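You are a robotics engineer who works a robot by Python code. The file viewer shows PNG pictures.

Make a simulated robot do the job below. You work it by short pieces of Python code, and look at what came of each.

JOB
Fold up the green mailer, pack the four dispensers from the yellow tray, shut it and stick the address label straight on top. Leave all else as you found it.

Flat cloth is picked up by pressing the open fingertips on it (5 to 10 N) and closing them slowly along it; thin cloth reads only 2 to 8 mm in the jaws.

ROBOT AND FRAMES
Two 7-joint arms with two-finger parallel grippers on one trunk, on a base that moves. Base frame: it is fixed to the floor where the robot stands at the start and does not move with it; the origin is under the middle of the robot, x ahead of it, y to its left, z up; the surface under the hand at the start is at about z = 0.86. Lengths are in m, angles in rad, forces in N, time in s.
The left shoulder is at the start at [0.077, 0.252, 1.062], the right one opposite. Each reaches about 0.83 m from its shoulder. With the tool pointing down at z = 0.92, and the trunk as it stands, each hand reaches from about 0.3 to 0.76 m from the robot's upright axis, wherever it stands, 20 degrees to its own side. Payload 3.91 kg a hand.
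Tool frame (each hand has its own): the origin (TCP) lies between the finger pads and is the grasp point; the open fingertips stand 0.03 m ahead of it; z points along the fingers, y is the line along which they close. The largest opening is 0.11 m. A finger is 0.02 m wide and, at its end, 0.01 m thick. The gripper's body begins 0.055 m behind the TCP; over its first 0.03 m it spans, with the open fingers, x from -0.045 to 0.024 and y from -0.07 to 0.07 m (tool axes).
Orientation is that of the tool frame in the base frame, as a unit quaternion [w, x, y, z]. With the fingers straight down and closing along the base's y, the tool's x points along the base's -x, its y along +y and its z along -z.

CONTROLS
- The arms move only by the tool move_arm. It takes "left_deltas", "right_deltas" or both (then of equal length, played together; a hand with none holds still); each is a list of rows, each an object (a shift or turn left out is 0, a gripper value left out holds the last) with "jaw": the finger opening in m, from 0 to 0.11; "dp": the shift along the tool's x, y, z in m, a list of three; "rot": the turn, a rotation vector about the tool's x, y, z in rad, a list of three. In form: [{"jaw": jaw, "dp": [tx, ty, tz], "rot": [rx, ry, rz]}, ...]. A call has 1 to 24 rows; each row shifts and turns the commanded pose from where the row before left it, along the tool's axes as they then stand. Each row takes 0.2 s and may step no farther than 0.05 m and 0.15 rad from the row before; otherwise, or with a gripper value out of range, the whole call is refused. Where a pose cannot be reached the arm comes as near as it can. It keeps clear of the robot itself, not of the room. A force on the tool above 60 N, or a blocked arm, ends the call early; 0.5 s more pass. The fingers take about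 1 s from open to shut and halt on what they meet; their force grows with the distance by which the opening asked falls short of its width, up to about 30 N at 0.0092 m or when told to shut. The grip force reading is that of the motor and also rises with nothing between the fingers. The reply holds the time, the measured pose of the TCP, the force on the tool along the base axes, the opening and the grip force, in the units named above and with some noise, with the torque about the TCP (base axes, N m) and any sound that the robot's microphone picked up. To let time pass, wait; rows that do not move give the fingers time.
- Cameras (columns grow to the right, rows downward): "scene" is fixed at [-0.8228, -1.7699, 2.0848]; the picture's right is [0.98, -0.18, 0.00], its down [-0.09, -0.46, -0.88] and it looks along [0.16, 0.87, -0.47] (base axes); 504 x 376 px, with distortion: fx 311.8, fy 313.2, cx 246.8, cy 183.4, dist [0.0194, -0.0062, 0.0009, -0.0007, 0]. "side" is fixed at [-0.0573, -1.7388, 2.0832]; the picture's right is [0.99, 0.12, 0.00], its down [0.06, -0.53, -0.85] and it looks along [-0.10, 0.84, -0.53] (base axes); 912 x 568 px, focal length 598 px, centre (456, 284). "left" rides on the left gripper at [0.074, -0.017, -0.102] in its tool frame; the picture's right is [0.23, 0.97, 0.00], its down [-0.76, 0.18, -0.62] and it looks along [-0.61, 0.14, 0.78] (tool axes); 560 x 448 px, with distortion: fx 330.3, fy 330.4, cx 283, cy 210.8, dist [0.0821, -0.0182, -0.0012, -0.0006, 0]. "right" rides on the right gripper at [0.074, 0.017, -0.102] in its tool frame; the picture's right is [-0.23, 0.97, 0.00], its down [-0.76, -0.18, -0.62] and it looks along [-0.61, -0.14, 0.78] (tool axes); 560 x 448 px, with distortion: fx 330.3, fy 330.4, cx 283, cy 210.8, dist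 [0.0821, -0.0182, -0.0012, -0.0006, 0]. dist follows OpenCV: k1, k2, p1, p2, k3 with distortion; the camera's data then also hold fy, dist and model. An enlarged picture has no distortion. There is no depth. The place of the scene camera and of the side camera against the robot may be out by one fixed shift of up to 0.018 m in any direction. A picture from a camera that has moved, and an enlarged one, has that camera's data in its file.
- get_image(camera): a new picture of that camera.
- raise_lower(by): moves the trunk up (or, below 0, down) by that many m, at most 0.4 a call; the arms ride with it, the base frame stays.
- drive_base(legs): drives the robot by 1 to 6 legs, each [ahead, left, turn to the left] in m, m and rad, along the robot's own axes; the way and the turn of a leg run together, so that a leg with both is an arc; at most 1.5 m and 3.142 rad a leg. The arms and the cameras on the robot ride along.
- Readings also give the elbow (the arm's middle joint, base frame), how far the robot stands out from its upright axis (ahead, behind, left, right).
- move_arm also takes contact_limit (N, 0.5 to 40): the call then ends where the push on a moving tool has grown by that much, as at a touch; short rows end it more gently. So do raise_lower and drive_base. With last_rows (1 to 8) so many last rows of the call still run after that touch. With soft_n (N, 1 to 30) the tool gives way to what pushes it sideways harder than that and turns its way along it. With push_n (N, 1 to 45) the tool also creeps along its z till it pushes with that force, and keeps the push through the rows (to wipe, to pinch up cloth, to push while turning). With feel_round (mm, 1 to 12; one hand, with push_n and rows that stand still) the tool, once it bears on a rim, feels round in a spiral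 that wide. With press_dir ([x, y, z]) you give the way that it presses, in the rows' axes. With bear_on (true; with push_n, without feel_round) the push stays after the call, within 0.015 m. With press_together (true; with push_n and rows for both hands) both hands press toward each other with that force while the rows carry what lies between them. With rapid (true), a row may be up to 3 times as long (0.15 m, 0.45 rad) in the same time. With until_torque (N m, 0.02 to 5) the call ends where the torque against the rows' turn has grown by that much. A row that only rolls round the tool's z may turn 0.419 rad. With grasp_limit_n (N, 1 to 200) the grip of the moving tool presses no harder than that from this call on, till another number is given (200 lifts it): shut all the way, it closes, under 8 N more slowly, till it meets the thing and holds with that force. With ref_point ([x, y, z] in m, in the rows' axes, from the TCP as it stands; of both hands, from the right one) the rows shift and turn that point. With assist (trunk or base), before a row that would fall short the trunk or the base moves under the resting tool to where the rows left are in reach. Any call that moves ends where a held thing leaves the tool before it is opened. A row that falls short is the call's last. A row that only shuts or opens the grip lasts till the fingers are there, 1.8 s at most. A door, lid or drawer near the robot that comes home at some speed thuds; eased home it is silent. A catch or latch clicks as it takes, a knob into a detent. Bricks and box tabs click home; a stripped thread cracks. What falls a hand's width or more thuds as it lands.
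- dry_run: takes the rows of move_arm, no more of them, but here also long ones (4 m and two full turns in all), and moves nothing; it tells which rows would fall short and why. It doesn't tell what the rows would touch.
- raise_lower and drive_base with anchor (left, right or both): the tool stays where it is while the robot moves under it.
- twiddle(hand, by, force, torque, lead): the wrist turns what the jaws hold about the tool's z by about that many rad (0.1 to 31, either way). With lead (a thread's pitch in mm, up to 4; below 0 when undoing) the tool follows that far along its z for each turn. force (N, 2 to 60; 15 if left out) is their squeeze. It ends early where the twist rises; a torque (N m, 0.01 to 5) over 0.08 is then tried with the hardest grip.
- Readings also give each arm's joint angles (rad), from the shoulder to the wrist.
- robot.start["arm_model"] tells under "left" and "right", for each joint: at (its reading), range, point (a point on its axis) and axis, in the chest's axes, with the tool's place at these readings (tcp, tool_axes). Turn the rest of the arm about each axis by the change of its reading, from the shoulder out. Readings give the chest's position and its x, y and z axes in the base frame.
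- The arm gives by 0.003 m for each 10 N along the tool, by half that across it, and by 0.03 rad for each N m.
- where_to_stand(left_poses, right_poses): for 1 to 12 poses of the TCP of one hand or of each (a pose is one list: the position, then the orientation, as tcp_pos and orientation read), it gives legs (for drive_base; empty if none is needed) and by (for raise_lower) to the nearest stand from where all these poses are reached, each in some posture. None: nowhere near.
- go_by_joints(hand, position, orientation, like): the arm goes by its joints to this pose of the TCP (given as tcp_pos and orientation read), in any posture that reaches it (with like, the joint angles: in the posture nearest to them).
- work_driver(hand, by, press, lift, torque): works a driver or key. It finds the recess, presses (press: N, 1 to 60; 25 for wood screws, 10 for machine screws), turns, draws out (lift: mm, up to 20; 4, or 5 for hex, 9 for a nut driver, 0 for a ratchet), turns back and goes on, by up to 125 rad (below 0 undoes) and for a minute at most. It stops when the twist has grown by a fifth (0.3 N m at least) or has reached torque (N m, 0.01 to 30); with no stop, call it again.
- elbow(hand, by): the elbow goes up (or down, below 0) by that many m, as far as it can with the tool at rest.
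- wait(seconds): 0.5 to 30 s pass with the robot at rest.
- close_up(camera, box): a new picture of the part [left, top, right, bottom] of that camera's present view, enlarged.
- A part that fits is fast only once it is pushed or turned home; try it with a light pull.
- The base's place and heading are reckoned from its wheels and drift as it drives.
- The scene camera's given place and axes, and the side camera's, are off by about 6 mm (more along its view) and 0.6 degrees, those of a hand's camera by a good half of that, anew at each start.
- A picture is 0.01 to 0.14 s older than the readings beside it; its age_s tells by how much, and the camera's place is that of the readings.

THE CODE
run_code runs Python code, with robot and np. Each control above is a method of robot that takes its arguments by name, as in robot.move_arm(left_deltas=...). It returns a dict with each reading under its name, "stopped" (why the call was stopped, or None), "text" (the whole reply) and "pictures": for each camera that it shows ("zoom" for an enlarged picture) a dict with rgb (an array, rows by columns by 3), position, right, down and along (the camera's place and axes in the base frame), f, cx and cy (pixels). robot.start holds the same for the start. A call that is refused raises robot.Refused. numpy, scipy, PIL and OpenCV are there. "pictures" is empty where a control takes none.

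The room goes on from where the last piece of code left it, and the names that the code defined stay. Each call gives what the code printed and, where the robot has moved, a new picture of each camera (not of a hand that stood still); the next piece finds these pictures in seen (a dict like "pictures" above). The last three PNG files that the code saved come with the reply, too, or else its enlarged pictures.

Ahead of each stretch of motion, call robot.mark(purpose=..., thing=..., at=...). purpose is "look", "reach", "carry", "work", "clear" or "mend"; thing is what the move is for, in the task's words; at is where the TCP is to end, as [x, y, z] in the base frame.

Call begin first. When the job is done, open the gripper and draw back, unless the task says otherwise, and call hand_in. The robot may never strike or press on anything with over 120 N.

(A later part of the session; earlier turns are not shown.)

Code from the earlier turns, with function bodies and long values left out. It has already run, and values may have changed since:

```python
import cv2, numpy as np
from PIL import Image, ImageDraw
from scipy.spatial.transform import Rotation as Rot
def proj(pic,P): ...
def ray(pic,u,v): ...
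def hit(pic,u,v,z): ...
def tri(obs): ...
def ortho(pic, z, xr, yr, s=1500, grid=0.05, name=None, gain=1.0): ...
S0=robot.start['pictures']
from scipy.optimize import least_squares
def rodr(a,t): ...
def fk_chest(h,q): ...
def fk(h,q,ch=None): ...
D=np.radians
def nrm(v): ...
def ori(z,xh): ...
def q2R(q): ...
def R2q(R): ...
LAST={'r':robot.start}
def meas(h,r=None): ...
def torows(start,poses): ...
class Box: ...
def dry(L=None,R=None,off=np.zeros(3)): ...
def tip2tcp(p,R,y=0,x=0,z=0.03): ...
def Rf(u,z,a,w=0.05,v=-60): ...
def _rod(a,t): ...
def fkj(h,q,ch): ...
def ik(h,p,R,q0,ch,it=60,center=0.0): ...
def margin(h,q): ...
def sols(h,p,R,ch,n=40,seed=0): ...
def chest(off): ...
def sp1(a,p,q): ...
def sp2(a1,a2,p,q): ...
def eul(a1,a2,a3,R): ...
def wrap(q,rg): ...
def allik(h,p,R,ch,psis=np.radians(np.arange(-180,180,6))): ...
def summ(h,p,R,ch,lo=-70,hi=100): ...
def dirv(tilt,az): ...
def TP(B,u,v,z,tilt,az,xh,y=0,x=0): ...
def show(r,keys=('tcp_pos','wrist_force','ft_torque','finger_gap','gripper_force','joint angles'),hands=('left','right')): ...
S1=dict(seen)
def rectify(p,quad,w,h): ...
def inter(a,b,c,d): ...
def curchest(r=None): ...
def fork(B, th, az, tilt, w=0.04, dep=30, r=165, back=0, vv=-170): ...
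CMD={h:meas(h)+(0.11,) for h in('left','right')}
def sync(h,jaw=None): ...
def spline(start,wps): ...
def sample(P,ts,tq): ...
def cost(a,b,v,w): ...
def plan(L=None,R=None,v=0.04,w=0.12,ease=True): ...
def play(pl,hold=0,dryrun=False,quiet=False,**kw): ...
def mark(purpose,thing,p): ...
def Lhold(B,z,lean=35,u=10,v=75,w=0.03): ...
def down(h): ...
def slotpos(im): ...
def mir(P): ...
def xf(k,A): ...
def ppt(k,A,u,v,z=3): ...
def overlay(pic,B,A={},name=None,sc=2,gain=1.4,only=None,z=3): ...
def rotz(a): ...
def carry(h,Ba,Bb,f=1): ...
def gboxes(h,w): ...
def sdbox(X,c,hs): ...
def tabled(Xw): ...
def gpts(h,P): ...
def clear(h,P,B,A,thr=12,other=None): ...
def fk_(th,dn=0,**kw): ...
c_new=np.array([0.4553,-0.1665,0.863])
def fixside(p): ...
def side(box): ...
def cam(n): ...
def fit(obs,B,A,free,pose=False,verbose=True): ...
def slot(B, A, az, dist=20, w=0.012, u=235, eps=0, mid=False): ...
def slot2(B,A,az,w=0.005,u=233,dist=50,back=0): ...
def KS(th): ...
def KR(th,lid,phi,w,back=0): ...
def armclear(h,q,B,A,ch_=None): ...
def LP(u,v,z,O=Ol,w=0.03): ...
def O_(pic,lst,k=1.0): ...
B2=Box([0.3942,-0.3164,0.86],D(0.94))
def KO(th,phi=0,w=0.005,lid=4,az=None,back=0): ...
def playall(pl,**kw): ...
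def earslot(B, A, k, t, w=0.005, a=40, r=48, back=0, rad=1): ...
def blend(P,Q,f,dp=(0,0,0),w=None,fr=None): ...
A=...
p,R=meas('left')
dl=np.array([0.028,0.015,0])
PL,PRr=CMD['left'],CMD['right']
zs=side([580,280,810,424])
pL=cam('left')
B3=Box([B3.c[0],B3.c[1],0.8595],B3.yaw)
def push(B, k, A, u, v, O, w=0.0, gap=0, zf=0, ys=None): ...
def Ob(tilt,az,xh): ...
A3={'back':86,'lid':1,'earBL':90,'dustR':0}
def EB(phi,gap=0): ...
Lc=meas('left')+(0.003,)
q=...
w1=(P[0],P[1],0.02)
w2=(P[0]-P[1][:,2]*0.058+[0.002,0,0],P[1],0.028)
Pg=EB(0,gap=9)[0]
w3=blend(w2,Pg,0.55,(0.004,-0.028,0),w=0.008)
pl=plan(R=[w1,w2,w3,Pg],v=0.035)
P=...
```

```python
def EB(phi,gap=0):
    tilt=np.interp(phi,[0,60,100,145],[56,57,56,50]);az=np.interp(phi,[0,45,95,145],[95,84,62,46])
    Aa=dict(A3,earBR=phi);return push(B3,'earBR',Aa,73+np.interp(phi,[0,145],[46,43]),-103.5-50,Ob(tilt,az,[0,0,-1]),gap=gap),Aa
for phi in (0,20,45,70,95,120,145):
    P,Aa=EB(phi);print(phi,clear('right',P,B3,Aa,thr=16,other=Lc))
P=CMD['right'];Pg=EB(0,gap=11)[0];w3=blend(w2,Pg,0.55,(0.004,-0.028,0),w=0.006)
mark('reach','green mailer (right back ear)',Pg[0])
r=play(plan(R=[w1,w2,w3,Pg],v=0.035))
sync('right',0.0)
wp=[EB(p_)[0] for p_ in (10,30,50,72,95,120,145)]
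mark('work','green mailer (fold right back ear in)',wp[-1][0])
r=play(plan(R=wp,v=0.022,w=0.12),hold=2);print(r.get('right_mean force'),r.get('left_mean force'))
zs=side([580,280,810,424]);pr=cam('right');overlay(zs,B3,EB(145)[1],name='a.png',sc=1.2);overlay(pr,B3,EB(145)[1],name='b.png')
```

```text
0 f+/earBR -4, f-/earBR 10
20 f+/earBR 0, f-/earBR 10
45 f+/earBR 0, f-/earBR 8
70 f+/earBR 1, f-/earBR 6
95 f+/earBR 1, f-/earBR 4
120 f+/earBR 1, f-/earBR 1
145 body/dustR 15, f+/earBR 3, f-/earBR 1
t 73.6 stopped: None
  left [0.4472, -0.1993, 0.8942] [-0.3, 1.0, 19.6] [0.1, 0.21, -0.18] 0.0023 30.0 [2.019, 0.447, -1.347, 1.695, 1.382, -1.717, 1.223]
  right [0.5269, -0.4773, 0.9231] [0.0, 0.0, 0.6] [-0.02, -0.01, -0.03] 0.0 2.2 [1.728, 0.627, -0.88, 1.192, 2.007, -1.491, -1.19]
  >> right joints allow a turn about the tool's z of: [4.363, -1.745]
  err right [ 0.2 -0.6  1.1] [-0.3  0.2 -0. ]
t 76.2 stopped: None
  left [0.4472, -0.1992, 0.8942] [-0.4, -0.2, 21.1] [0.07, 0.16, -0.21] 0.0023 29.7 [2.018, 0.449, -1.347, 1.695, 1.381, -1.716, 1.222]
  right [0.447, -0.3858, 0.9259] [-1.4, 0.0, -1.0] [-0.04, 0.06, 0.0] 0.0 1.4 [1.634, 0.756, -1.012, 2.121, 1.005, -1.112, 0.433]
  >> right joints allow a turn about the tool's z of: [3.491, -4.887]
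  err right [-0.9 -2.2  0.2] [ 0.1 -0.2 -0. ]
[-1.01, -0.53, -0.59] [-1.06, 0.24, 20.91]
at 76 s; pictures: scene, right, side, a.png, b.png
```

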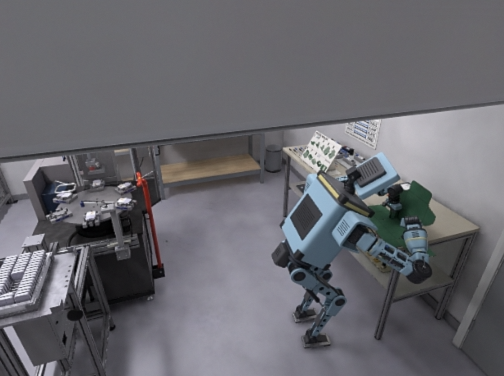

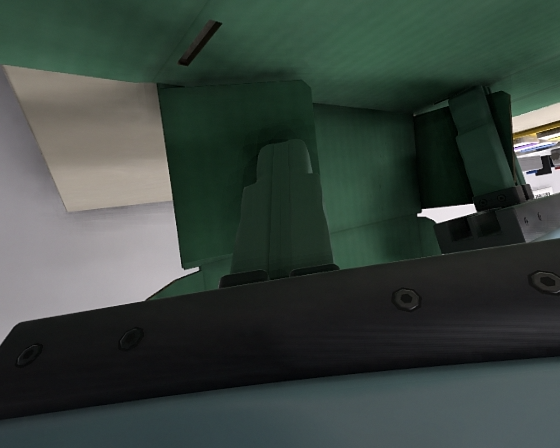

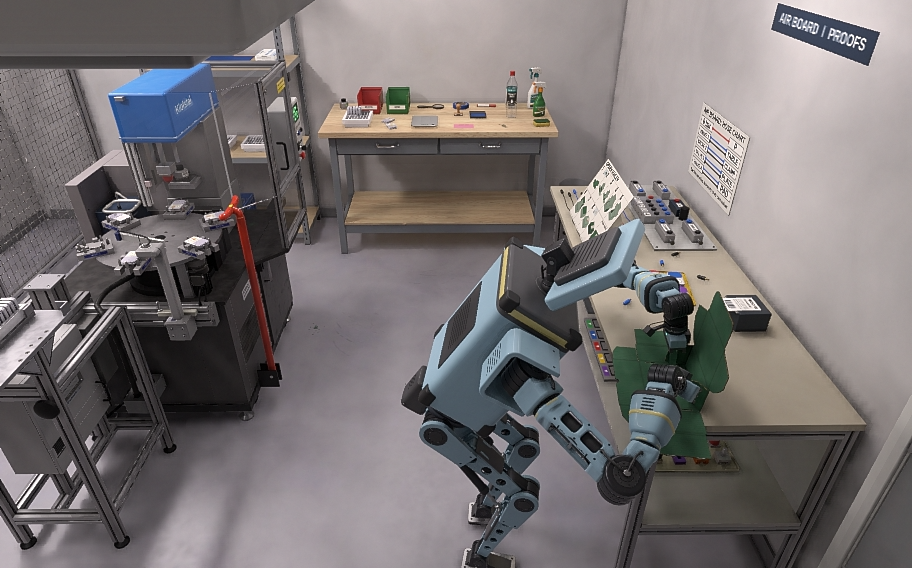

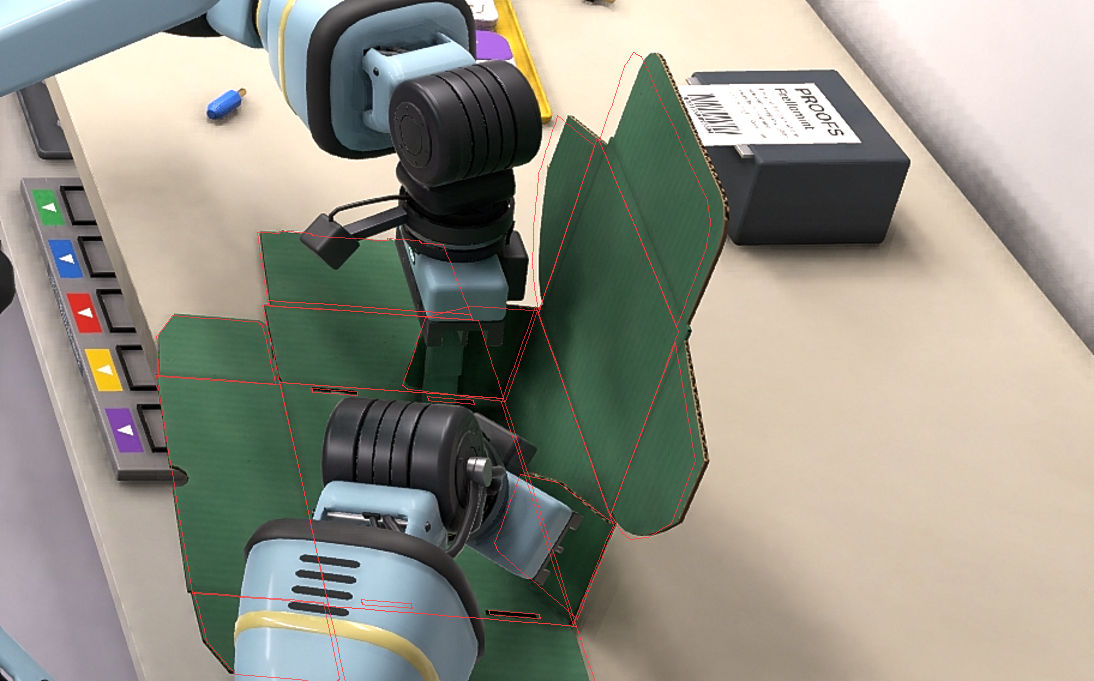

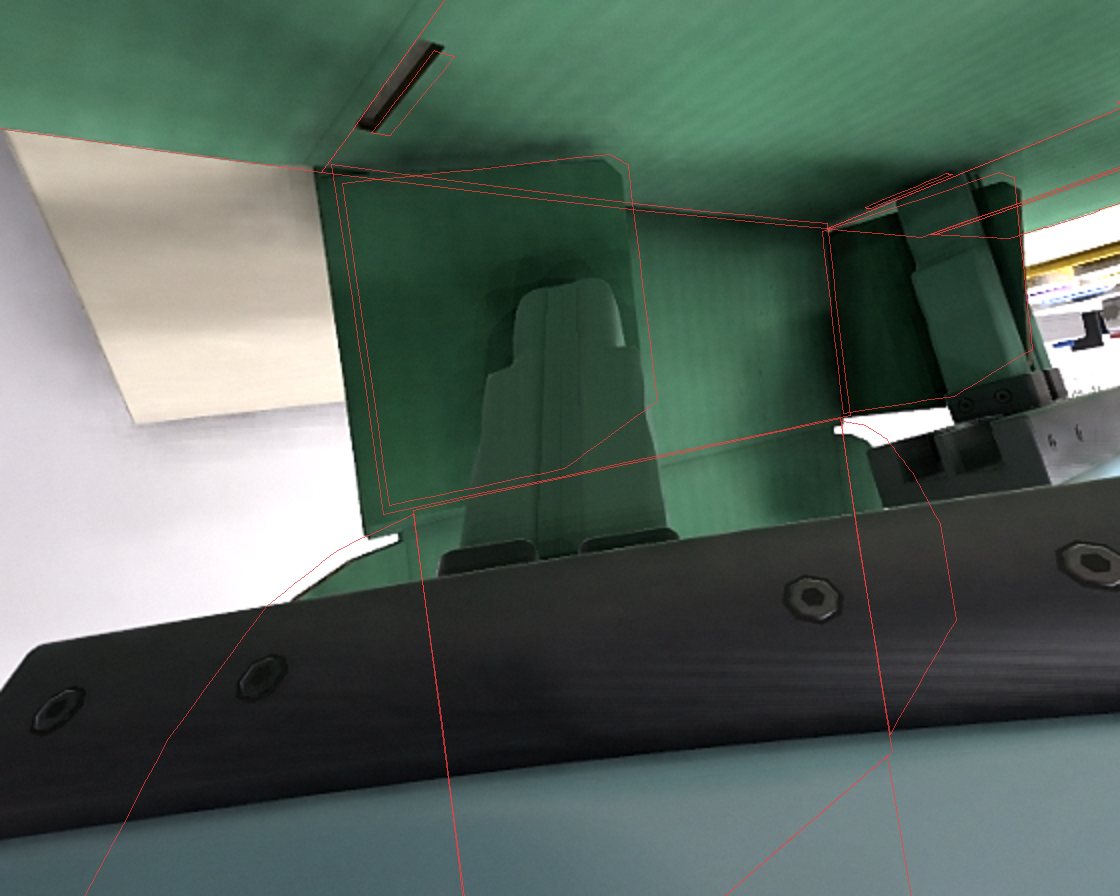

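```python
def EB2(phi):
    Aa=dict(A3,earBR=phi);return push(B3,'earBR',Aa,73+43,-103.5-50,Ob(50,42,[0,0,-1])),Aa
print(clear('right',EB2(156)[0],B3,EB2(156)[1],thr=16))
VF=-52
def FW(th,dep=None,gap=0,al=None,w=None):
    al=np.interp(th,[0,30,45,60,75,90,120,170],[23,25,24,20,15,10,3,0]) if al is None else al
    w=np.interp(th,[0,15,45,100,170],[0.11,0.10,0.07,0.04,0.036]) if w is None else w
    O=Ob(al,0,[0,-1,0]);Aa=dict(A3,earBR=80,front=th)
    if th<=75:
        dep=np.interp(th,[0,15,30,45,60,75],[26,21,16,16,20,25]) if dep is None else dep
        E=ppt('front',Aa,-154.5,VF,0);y=O[:,1]      # y points to the robot: outer finger is +y
        return (B3.P(*(E+O[:,2]*(dep-30)-y*(w*500-gap))),B3.R@O,w),Aa
    R,t=xf('front',Aa);C=R@np.array([-73-np.interp(th,[75,120,170],[56.5,58,62]),VF,0])+t
    return (B3.P(*(C-O[:,2]*30-O[:,1]*(w*500-gap))),B3.R@O,w),Aa
q=np.array(LAST['r']['right_joint angles'])
for th,kw in [(0,dict(dep=-15,gap=12)),(0,dict(dep=31,gap=4))]+[(t,{}) for t in (0,15,30,45,60,75,90,105,120,135,150,165)]:
    P,Aa=FW(th,**kw);q,e,pts=ik('right',P[0],P[1],q,curchest(),center=0.3)
    print(th,B3.inv(P[0]).round(0),clear('right',P,B3,Aa,thr=14,other=Lc),'|L',clear('left',Lc,B3,Aa,thr=14).count('ront'),[a for a in clear('left',Lc,B3,Aa,thr=20).split(', ') if 'earF' in a or 'front' in a],q.round(2),round(e,4))
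Pf0=FW(0,dep=-15,gap=12)[0];Pf1=FW(0,dep=31,gap=4)[0]
wa=EB(112)[0];wb=(B3.P(-28,-128,80),EB(105)[0][1],0.015)
wc=blend(wb,Pf0,0.6,(0,0,0.012),w=0.08)
pl=plan(R=[EB2(156)[0],wa,wb,wc,Pf0],v=0.035,w=0.135)
for P in pl['right']: print(B3.inv(P[0]).round(0),P[2].round(3),clear('right',P,B3,dict(A3,earBR=80),thr=12,other=Lc))
print(play(plan(R=[EB2(156)[0],wa,wb,wc,Pf0,Pf1]+[FW(t)[0] for t in (0,30,60,90,120,150)],v=0.035,w=0.135),dryrun=True))
```

```text
body/dustR 14, f+/earBR 4, f-/earBR 1
0 [-133.  -52.   58.]  |L 0 [] [ 2.22  0.41 -1.52  2.35  1.31 -1.72  0.34] 0.0
0 [-107.  -52.   19.] f-/base 10, f+/front 3, f-/table 12 |L 0 [] [ 2.23  0.42 -1.68  2.29  1.21 -1.58  0.3 ] 0.0
0 [-105.  -52.   25.] f+/front -1 |L 0 [] [ 2.29  0.42 -1.71  2.28  1.24 -1.54  0.3 ] 0.0
15 [-110.  -52.   50.] f+/front -1 |L 0 [] [ 2.37  0.42 -1.69  2.3   1.31 -1.54  0.32] 0.0
30 [-112.  -52.   72.] f+/front -0 |L 0 [] [ 2.42  0.42 -1.67  2.31  1.36 -1.54  0.32] 0.0
45 [-105.  -52.   85.] f+/front -0 |L 0 [] [ 2.45  0.43 -1.65  2.27  1.42 -1.53  0.27] 0.0
60 [-89. -52.  91.] f+/front -0 |L 0 [] [ 2.44  0.44 -1.64  2.18  1.49 -1.52  0.16] 0.0
75 [-71. -52.  92.] f+/front -0 |L 0 [] [ 2.43  0.44 -1.63  2.07  1.57 -1.51  0.05] 0.0
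90 [-57. -52.  92.] f+/front 0 |L 0 [] [ 2.41  0.43 -1.63  1.97  1.65 -1.52 -0.05] 0.0
105 [-43. -52.  89.] f+/front 0 |L 0 [] [ 2.4   0.42 -1.64  1.88  1.7  -1.52 -0.13] 0.0
120 [-27. -52.  83.] f+/front 1 |L 0 [] [ 2.39  0.4  -1.66  1.78  1.75 -1.52 -0.21] 0.0
135 [-14. -52.  75.] f+/front 1, hands 38 |L 0 [] [ 2.38  0.38 -1.68  1.72  1.75 -1.51 -0.26] 0.0
150 [ -4. -52.  63.] f+/front 0, body/lid 14, hands 37 |L 0 ['f+/front 14', 'f-/front 14', 'f+/earFL 16', 'f-/earFL 17'] [ 2.36  0.37 -1.7   1.67  1.75 -1.5  -0.3 ] 0.0
165 [  4. -52.  49.] f+/front 0, body/lid 5, hands 37 |L 2 ['f+/front 8', 'f-/front 8', 'f+/earFL 10', 'f-/earFL 11'] [ 2.33  0.35 -1.72  1.63  1.75 -1.49 -0.33] 0.0
[ 29. -78.  66.] 0.0 f-/earBR -1
[ 27. -85.  66.] 0.0 f+/earBR 11, f-/earBR -5
[  20. -103.   66.] 0.0 f+/earBR -2, f-/earBR -8
[   8. -117.   67.] 0.003 f+/earBR 0, f-/earBR -5
[ -20. -127.   78.] 0.012 f-/earBR 2
[ -37. -127.   80.] 0.022 
[ -50. -122.   80.] 0.033 
[ -60. -114.   80.] 0.043 
[ -69. -105.   80.] 0.054 
[-77. -95.  79.] 0.065 
[-86. -86.  79.] 0.075 
[-96. -78.  78.] 0.084 
[-107.  -71.   75.] 0.092 
[-117.  -63.   69.] 0.099 
[-127.  -56.   62.] 0.106 
[-133.  -52.   58.] 0.11 
every row is in reach
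at 76 s; pictures: scene, side
```

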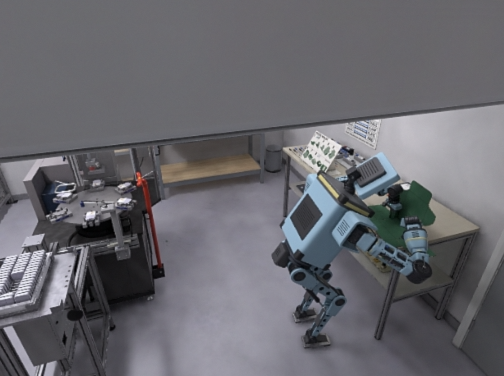

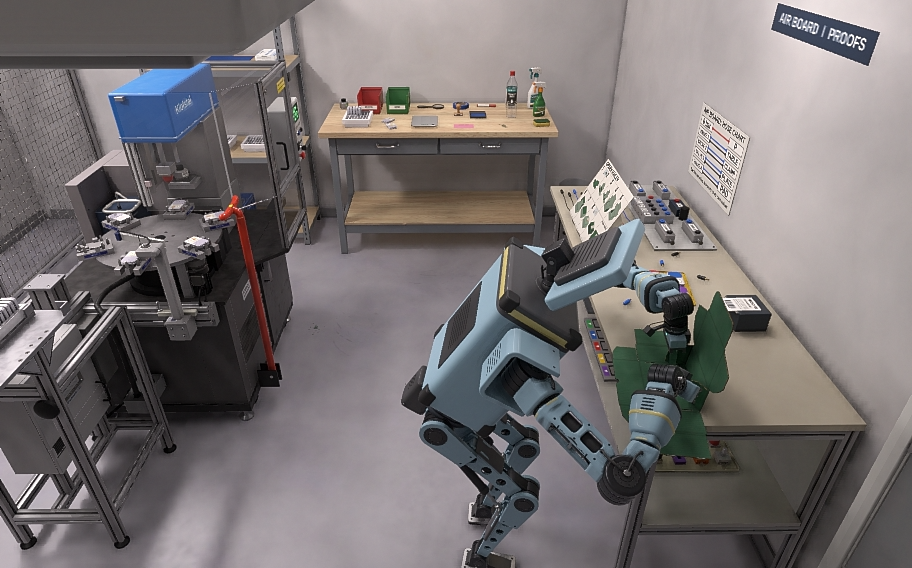

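```python
mark('work','green mailer (fold right back ear in)',EB2(156)[0][0])
r=play(plan(R=[EB2(156)[0]],v=0.01),hold=1,quiet=True)
mark('reach','green mailer (front wall)',Pf0[0])
r=play(plan(R=[wa,wb,wc,Pf0],v=0.035,w=0.135))
A=dict(A3,earBR=80,lid=-0.5)
zs=side([580,280,810,424]);pr=cam('right');overlay(zs,B3,A,name='a.png',sc=1.2);overlay(pr,B3,A,name='b.png')
```

```text
t 80.0 stopped: None
  left [0.4472, -0.1993, 0.8942] [-1.6, -0.6, 20.6] [0.06, 0.2, -0.14] 0.0023 30.7 [2.016, 0.447, -1.351, 1.695, 1.379, -1.714, 1.223]
  right [0.2919, -0.3536, 0.917] [-0.2, 0.2, 0.2] [-0.01, -0.02, -0.01] 0.1099 0.0 [2.128, 0.403, -1.452, 2.358, 1.26, -1.799, 0.311]
  >> right joints allow a turn about the tool's z of: [2.793, -3.316]
  err right [ 0.7 -1.  -0.7] [-0.2 -0.4  0.2]
at 80 s; pictures: scene, right, side, a.png, b.png
```

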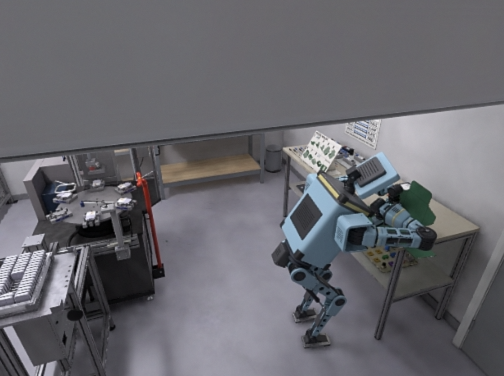

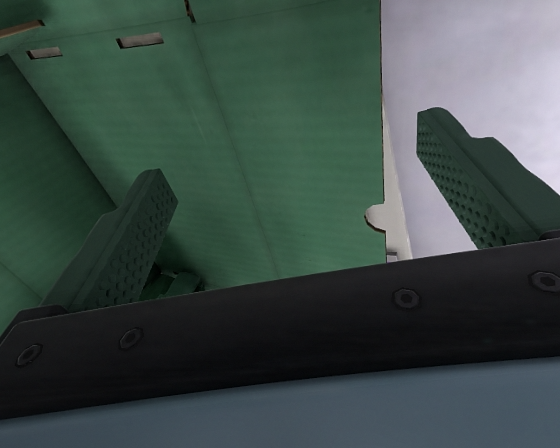

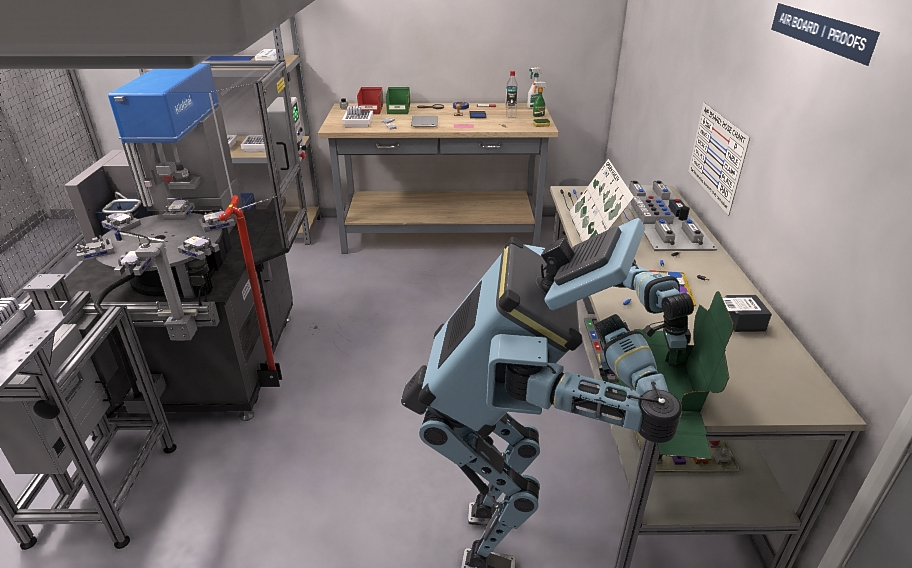

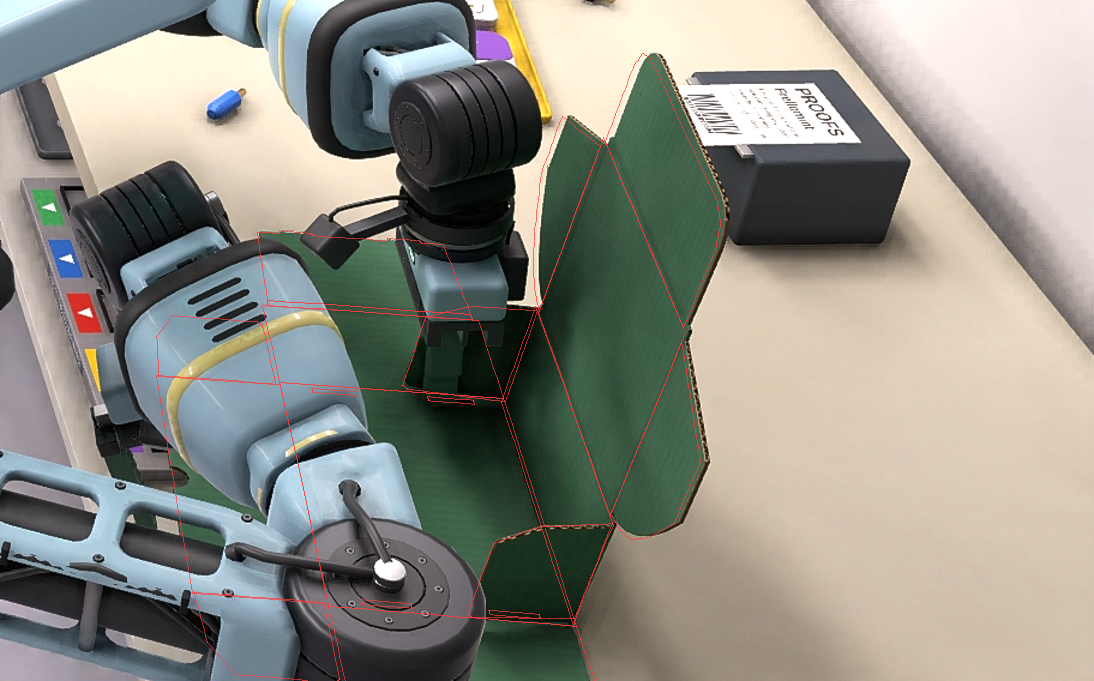

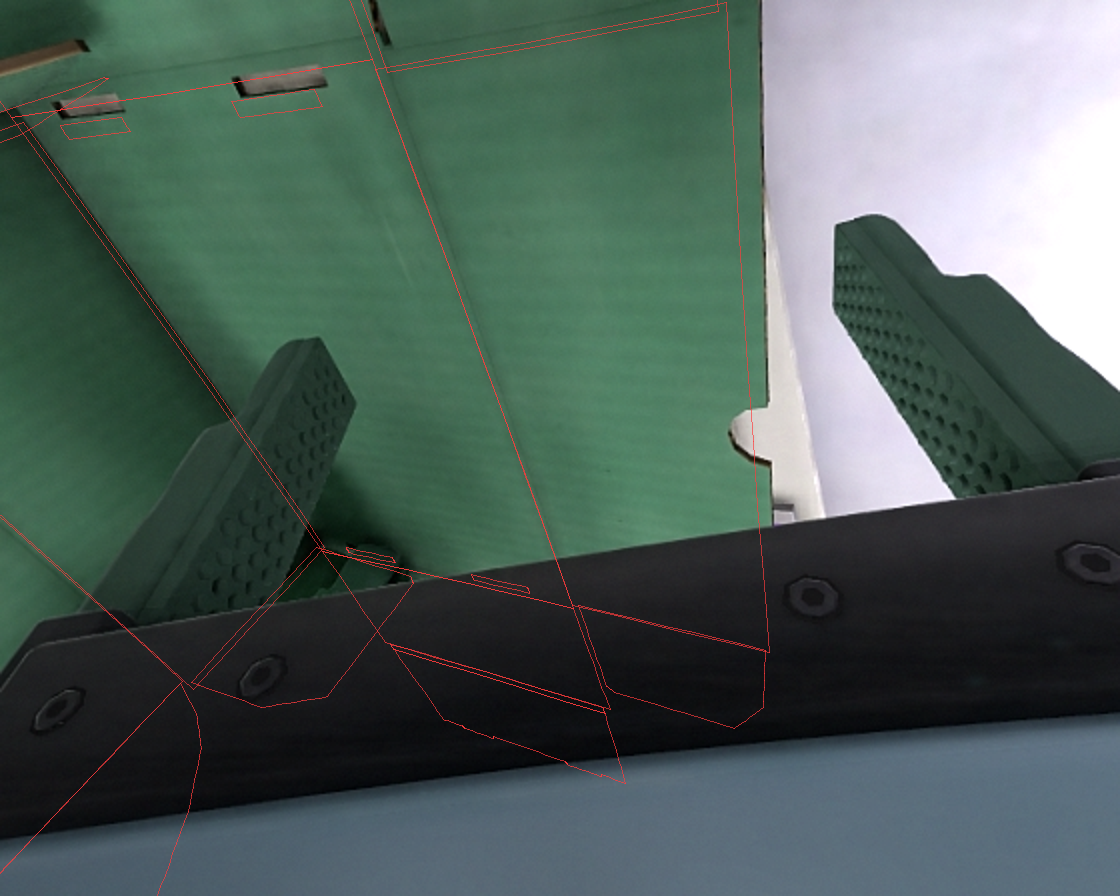

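```python
def toolproj(pic,h,pt,r=None):
    p,R=meas(h,r);return proj(pic,p+R@(np.array(pt)/1000))
for pt in [(10,55,30),(-10,55,30),(10,-55,30),(-10,-55,30)]:
    print(pt,toolproj(pr,'right',pt),toolproj(S0['right'],'right',pt,robot.start),toolproj(S0['left'],'left',pt,robot.start))
def crop(pic,x,y,n=24,sc=10,g=2.0):
    return Image.fromarray(np.clip(pic['rgb'][y-n:y+n,x-n:x+n]*g,0,255).astype(np.uint8)).resize((2*n*sc,2*n*sc),Image.BICUBIC)
I=Image.new('RGB',(1440,1440))
for i,(pic,x,y) in enumerate([(pr,425,132),(S0['right'],165,187),(S0['left'],160,132),(S1['left'],408,182)]):
    c=crop(pic,x,y,36,10,2.2);d=ImageDraw.Draw(c)
    h='right' if i<2 else 'left';rr=LAST['r'] if i==0 else robot.start
    for pt in [(10,55,30),(-10,55,30),(10,-55,30),(-10,-55,30)]:
        uv=(toolproj(S0[h],h,pt,robot.start)-[x-36,y-36]+0.5)*10;d.ellipse([uv[0]-4,uv[1]-4,uv[0]+4,uv[1]+4],fill=(255,0,0))
    I.paste(c,((i%2)*720,(i//2)*720))
I.resize((1080,1080)).save('a.png')
```

```text
(10, 55, 30) [405.8865 116.6497] [416.7863 108.0226] [408.2989 160.3376]
(-10, 55, 30) [405.6196 158.9223] [415.4389 151.7688] [389.1467 195.4461]
(10, -55, 30) [157.7808 169.6083] [163.7832 162.3949] [157.1865 105.2811]
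(-10, -55, 30) [176.7299 203.6972] [182.4468 197.4615] [157.7611 149.0879]
at 80 s; pictures: a.png
```

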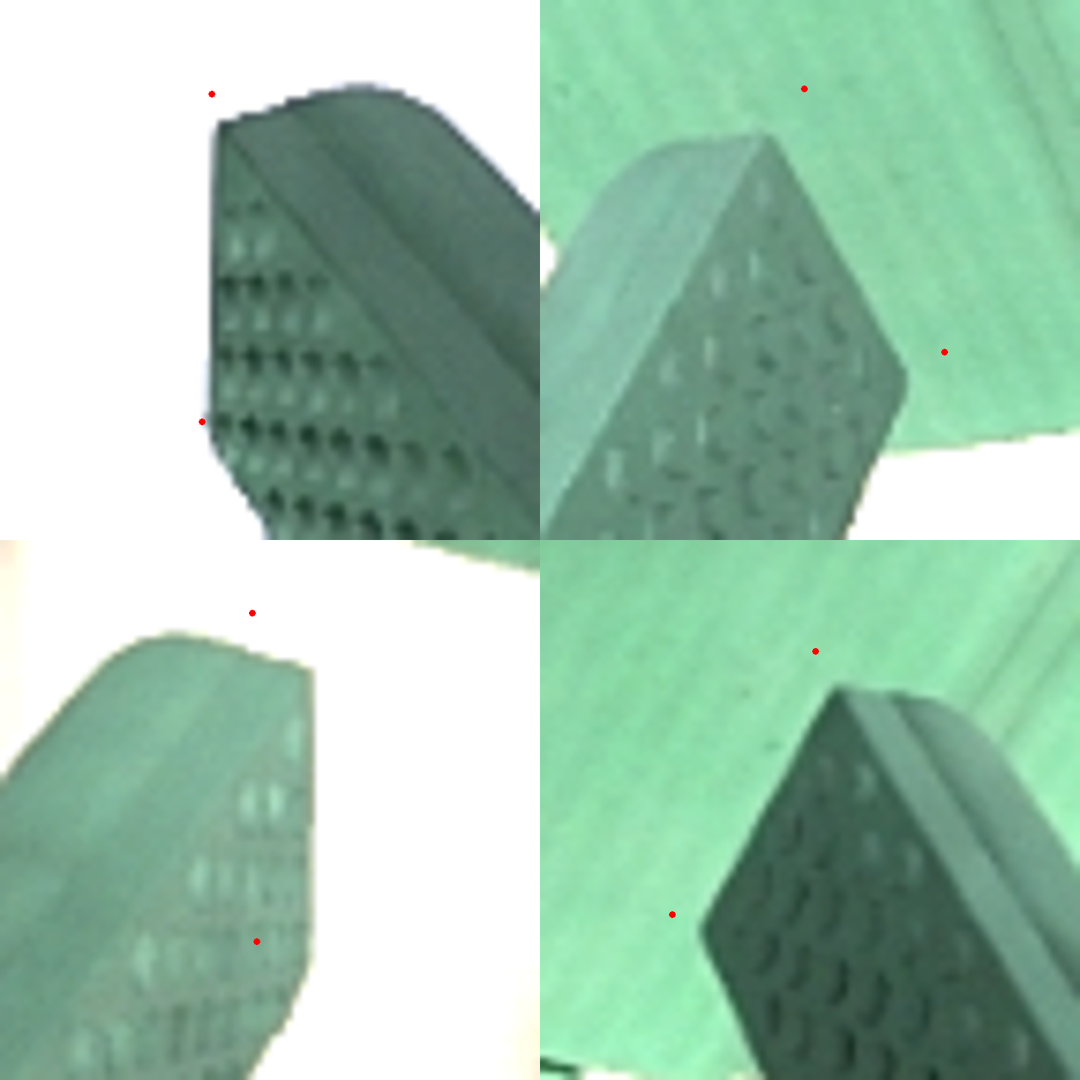

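```python
def camintool(pic,h,r):
    p,R=meas(h,r);C=np.stack([pic['right'],pic['down'],pic['along']],1)
    return 1000*R.T@(pic['position']-p),R.T@C
a,C0=camintool(S0['right'],'right',robot.start);print('start',a)
for nm,pic in(('pr',pr),('seen',seen['right'])):
    a,C=camintool(pic,'right',LAST['r']);print(nm,a,np.degrees(Rot.from_matrix(C@C0.T).as_rotvec()),pic['position'])
for i in range(2):
    g=robot.get_image(camera='right');print([k for k in g.keys()],g['text']);pic=g['pictures']['right'];print(pic['position'],pic['along'],pic['age_s'])
print(LAST['r']['text'])
```

```text
start [  72.6   14.7 -101.1]
pr [  75.1464   18.7403 -100.9618] [-0.0949  0.0343  0.094 ] [ 0.2355 -0.4291  1.0025]
seen [  75.1464   18.7403 -100.9618] [-0.0949  0.0343  0.094 ] [ 0.2355 -0.4291  1.0025]
['stopped', 'text', 'taken', 'pictures'] taken
[ 0.2355 -0.4291  1.0025] [ 0.4334  0.6089 -0.6644] 0.033
['stopped', 'text', 'taken', 'pictures'] taken
[ 0.2355 -0.4291  1.0025] [ 0.4334  0.6089 -0.6644] 0.033
time_s: 80.0
left_tcp_pos: [0.4472, -0.1993, 0.8942]
left_orientation: [0.056, -0.006, 0.998, 0.0]
left_wrist_force: [-1.6, -0.6, 20.6]
left_still pressing with: 20
left_ft_torque: [0.06, 0.2, -0.14]
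left_finger_gap: 0.0023
left_gripper_force: 30.7
left_joint angles: [2.016, 0.447, -1.351, 1.695, 1.379, -1.714, 1.223]
left_elbow: [0.2956, 0.075, 1.0267]
right_tcp_pos: [0.2919, -0.3536, 0.917]
right_orientation: [-0.143, 0.697, -0.688, 0.144]
right_wrist_force: [-0.2, 0.2, 0.2]
right_ft_torque: [-0.01, -0.02, -0.01]
right_finger_gap: 0.1099
right_gripper_force: 0.0
right_joint angles: [2.128, 0.403, -1.452, 2.358, 1.26, -1.799, 0.311]
right_elbow: [0.3049, -0.6474, 1.0624]
right joints allow a turn about the tool's z of: [2.793, -3.316]
trunk travel left (down, up): [-0.322, 0.192]
robot x, y, heading: [-0.0918, -0.3006, -0.005]
stands out: [0.577, 0.313, 0.438, 0.423]
chest position: [-0.0318, -0.2926, 1.0708]
chest axes: [[0.8455, -0.0006, -0.534], [0.0009, 1.0, 0.0003], [0.534, -0.0007, 0.8455]]
at 80 s; pictures: none, as the robot has not moved
```

```python
HC={}
FP={'right':[((1,1),(417.7,111.8)),((-1,1),(416.4,154.2)),((1,-1),(158.8,168.0)),((-1,-1),(177.6,201.2))],
    'left':[((1,-1),(165.4,113.1)),((-1,-1),(165.1,151.5)),((1,1),(411.2,164.7)),((-1,1),(392.7,197.8))]}
for h in FP:
    a,C=camintool(S0[h],h,robot.start);w=robot.start[h+'_finger_gap']*500
    def f(x):
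        pic=dict(S0[h],position=x[:3],right=C[:,0],down=C[:,1],along=C[:,2])
        return np.concatenate([proj(pic,np.array([sx*x[3],sy*w,30]))-uv for (sx,sy),uv in FP[h]])
    rs=least_squares(f,np.r_[a,10]);print(h,a,rs.x,rs.fun.round(1));HC[h]=(rs.x[:3]/1000,C)
def fixhand(pic,h):
    p,R=meas(h);t,C=HC[h];return dict(pic,position=p+R@t)
def cam(n):
    pic=robot.get_image(camera=n)['pictures'][n];return fixhand(pic,n) if n in HC else pic
def zoom(n,box):
    pic=robot.close_up(camera=n,box=box)['pictures']['zoom'];return fixhand(pic,n) if n in HC else pic
pr=cam('right');pL=cam('left');overlay(pr,B3,A,name='a.png');overlay(pL,B3,A,name='b.png')
```

```text
right [  72.6   14.7 -101.1] [ 71.9659  15.6201 -97.0067   9.4775] [ 0.1  0.5  0.   0.3  0.1 -0.6 -0.2 -0.2]
left [  71.3  -17.4 -102.3] [  73.2073  -20.2681 -103.166     9.3064] [-0.  -0.8  0.1  0.5 -0.4  0.7  0.3 -0.4]
at 80 s; pictures: a.png, b.png
```

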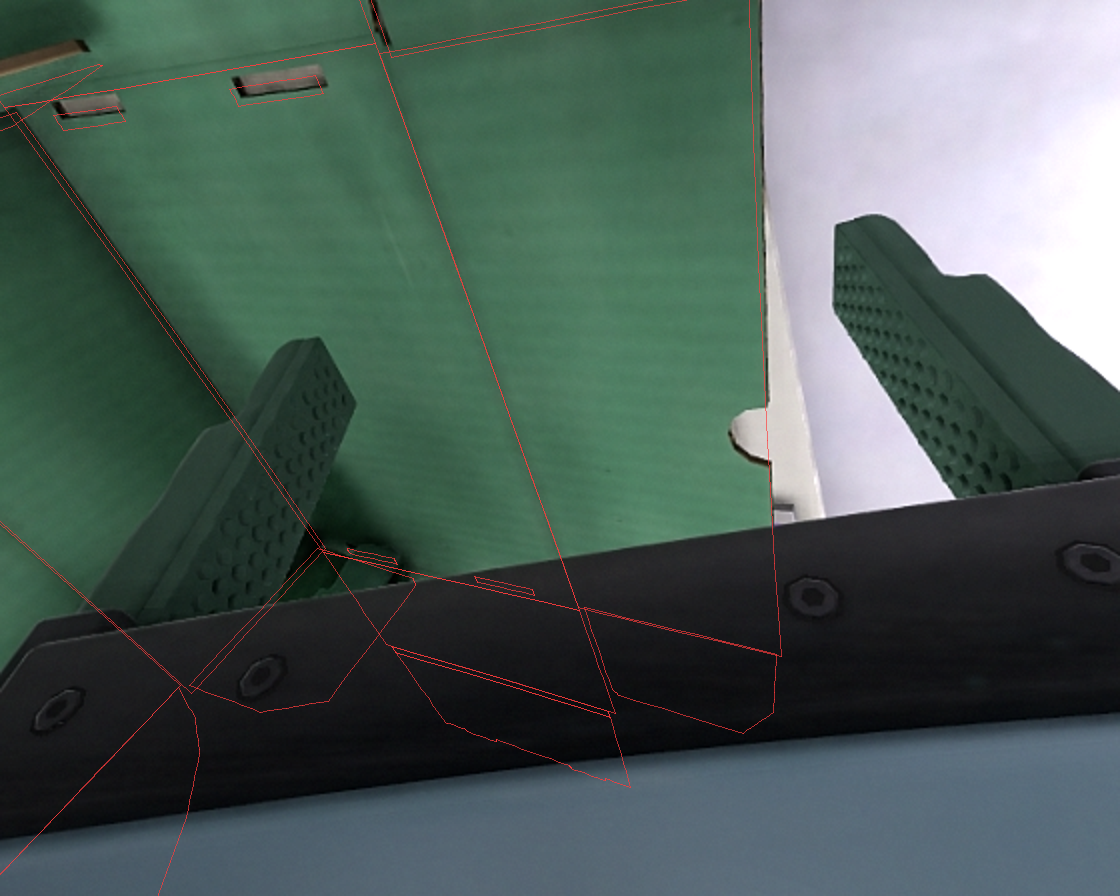

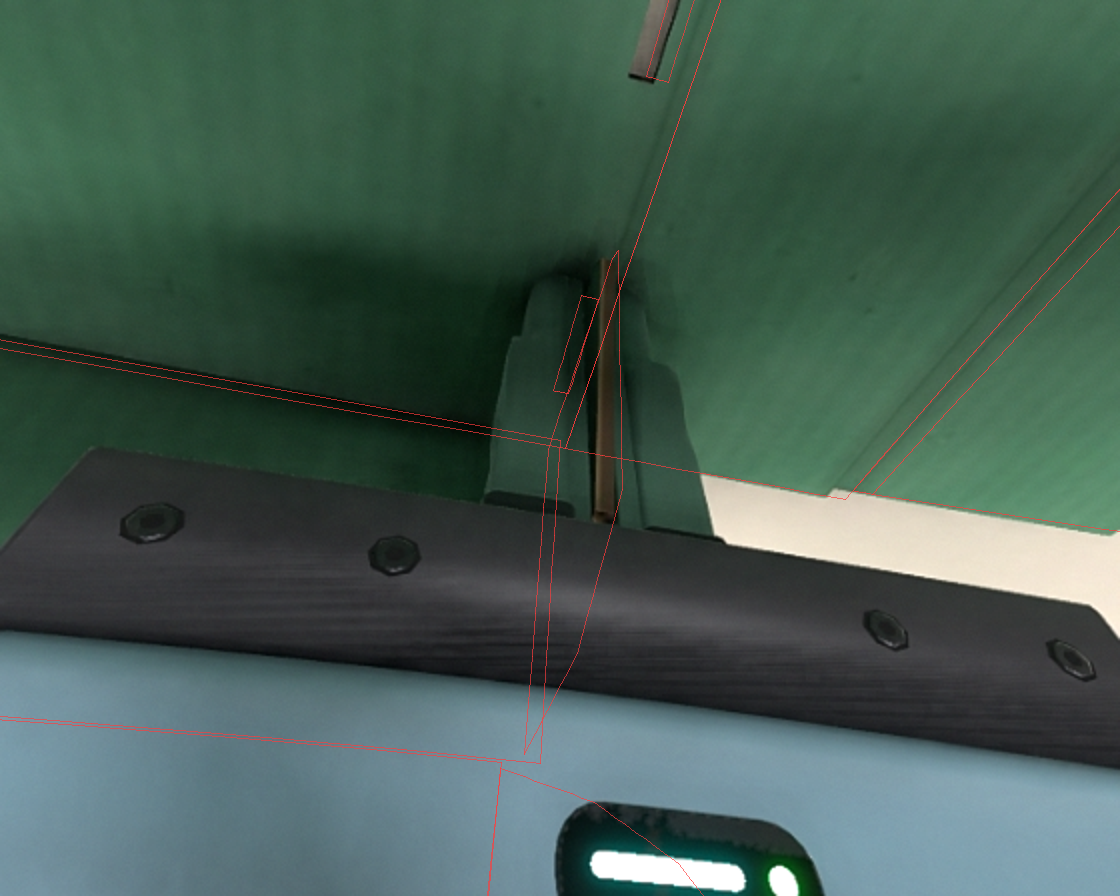

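```python
B3=Box(B3.c+[0,-0.0027,0],B3.yaw);c_new=c_new+[0,-0.0027,0]
def FW2(th):
    al=np.interp(th,[0,30,45,60,75,90,120,170],[23,25,24,20,15,11,7,8]);return FW(th,al=al)
sync('right',0.11)
Pf1=FW(0,dep=30,gap=5)[0]
mark('reach','green mailer (front wall)',Pf1[0])
r=play(plan(R=[FW(0,dep=5,gap=9)[0],Pf1],v=0.025),quiet=True);show(r,hands=('right',))
mark('work','green mailer (fold front wall up)',FW2(60)[0][0])
r=play(plan(R=[FW2(t)[0] for t in (2,15,30,45,60)],v=0.014,w=0.1),hold=0);
A=dict(A3,earBR=80,lid=-0.5,front=60)
pr=cam('right');overlay(pr,B3,A,name='a.png')
```

```text
t 80.9 stopped: None
  right [0.3143, -0.3552, 0.8769] [0.0, -0.6, 0.4] [0.01, 0.03, 0.01] 0.1099 0.1 [2.108, 0.44, -1.571, 2.299, 1.162, -1.681, 0.258]
  >> right joints allow a turn about the tool's z of: [2.793, -3.491]
t 83.0 stopped: None
  left [0.4477, -0.1991, 0.8932] [1.6, -0.8, 20.1] [0.07, 0.21, 0.25] 0.0023 30.3 [2.019, 0.447, -1.347, 1.691, 1.381, -1.717, 1.236]
  right [0.3311, -0.3558, 0.9499] [-3.9, -1.8, -0.1] [-0.05, 0.16, 0.05] 0.0782 2.0 [2.231, 0.445, -1.422, 2.187, 1.417, -1.724, 0.133]
  >> right joints allow a turn about the tool's z of: [2.793, -3.142]
  err right [-3.2 -0.9 -0.9] [ 0.2  0.8 -0. ]
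at 84 s; pictures: scene, right, side, a.png
```

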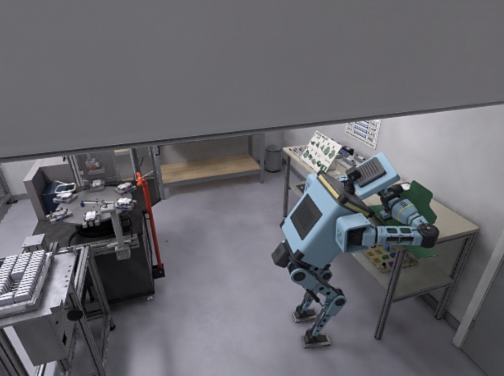

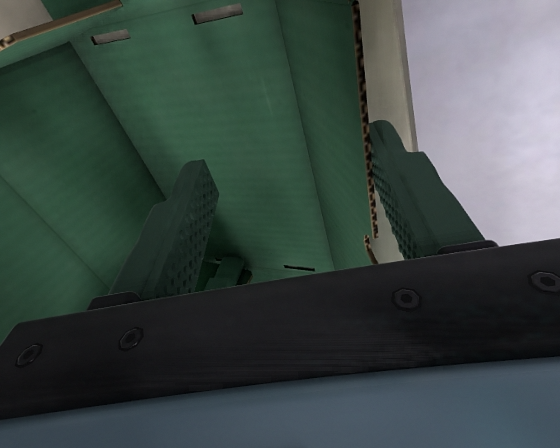

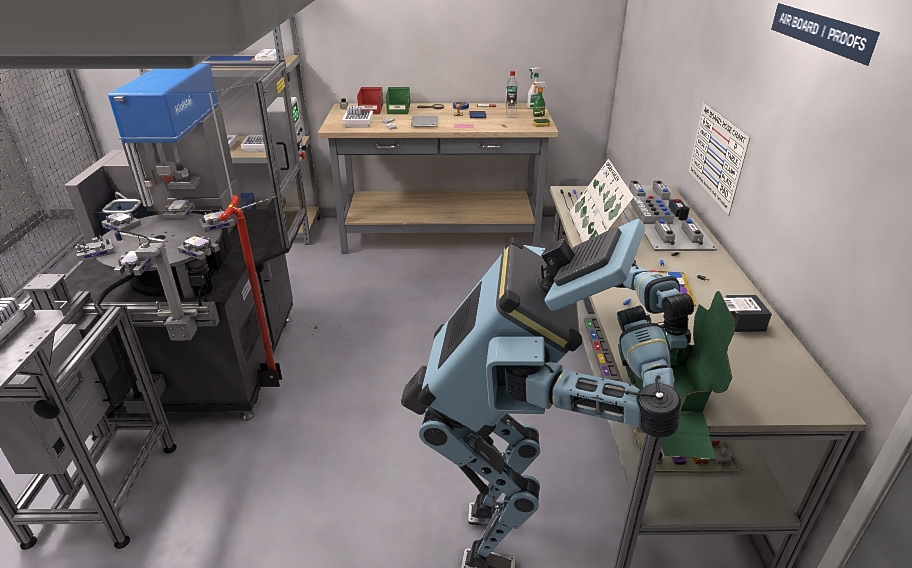

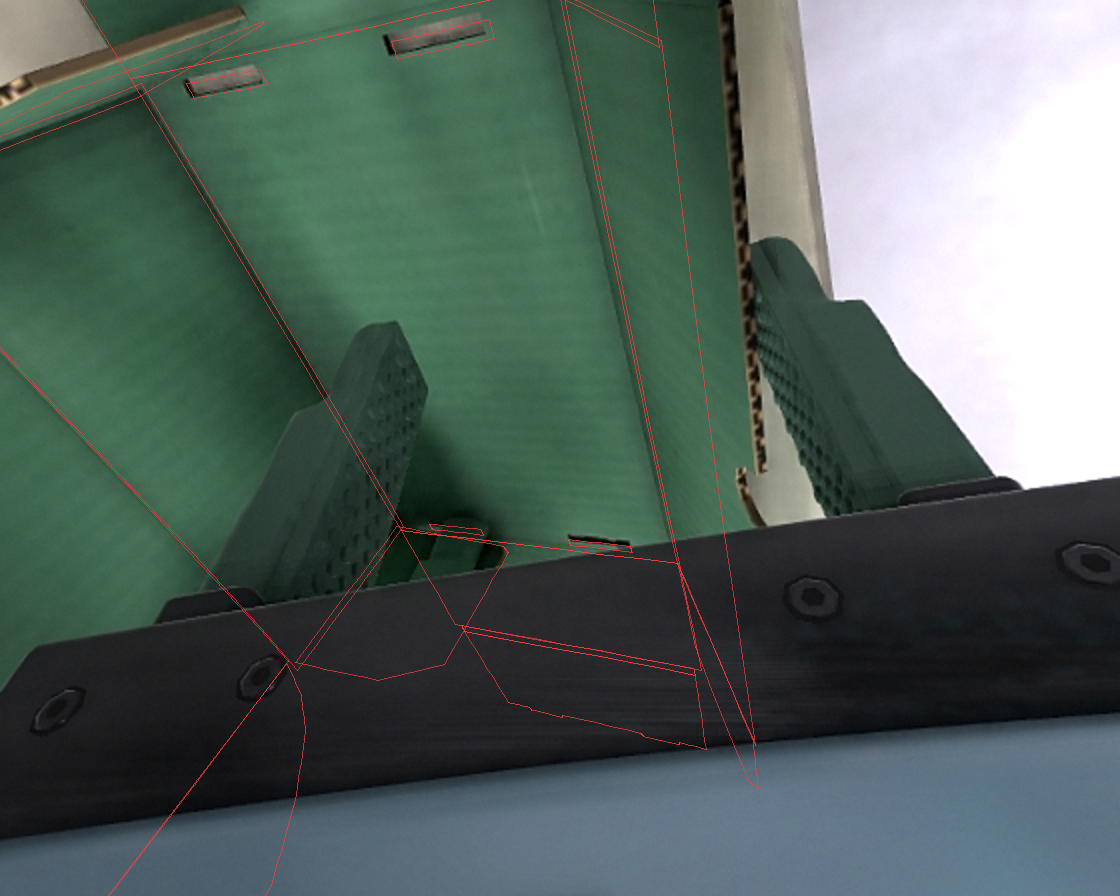

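```python
def torows(start,poses):
    p,R=start[:2];rows=[];jl=None
    for i,P in enumerate(poses):
        row={'dp':[float(a) for a in R.T@(P[0]-p)],'rot':[float(a) for a in Rot.from_matrix(R.T@P[1]).as_rotvec()]}
        if len(P)>2 and P[2] is not None:
            j=float(np.clip(P[2],0,0.11));fin=float(np.clip(poses[-1][2],0,0.11))
            rest=[Q[2] for Q in poses[i:]]
            if max(rest)-min(rest)<0.0035: j=fin
            if jl is None or abs(j-jl)>=0.0035 or (j==fin and j!=jl and max(rest)-min(rest)<0.0035): row['jaw']=j;jl=j
        rows.append(row);p,R=P[0],P[1]
    return rows
def FW2(th):
    al=np.interp(th,[0,30,45,60,75,90,120,170],[23,25,24,20,15,11,7,8]);return FW(th,al=al,w=0.05 if th<80 else 0.036)
for t in (150,160,168): print(clear('right',FW2(t)[0],B3,FW2(t)[1],thr=14,other=Lc))
mark('work','green mailer (fold front wall up)',FW2(160)[0][0])
r=play(plan(R=[FW2(t)[0] for t in (74,90,105,120,135,148,160)],v=0.016,w=0.1),hold=4);print(r['right_mean force'])
A=dict(A3,earBR=80,lid=-0.5,front=160)
pr=cam('right');overlay(pr,B3,A,name='a.png');pL=cam('left');overlay(pL,B3,A,name='b.png')
```

```text
f+/front 0, hands 40
f+/front 0, hands 40
f+/base 11, f+/front 0, f+/table 14, hands 40
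t 86.6 stopped: None
  left [0.4479, -0.1986, 0.8931] [5.1, 0.5, 20.2] [0.06, 0.2, 0.36] 0.0023 29.9 [2.016, 0.447, -1.349, 1.688, 1.379, -1.716, 1.237]
  right [0.4158, -0.3556, 0.9223] [-10.3, -1.5, 16.6] [-0.08, 0.56, 0.11] 0.0367 3.5 [2.152, 0.4, -1.44, 1.759, 1.499, -1.672, -0.237]
  >> right joints allow a turn about the tool's z of: [3.316, -2.793]
  err right [-5.6 -1.5  6.8] [0.3 1.2 0.5]
[-10.66, -1.64, 18.57]
at 89 s; pictures: scene, right, side, a.png, b.png
```

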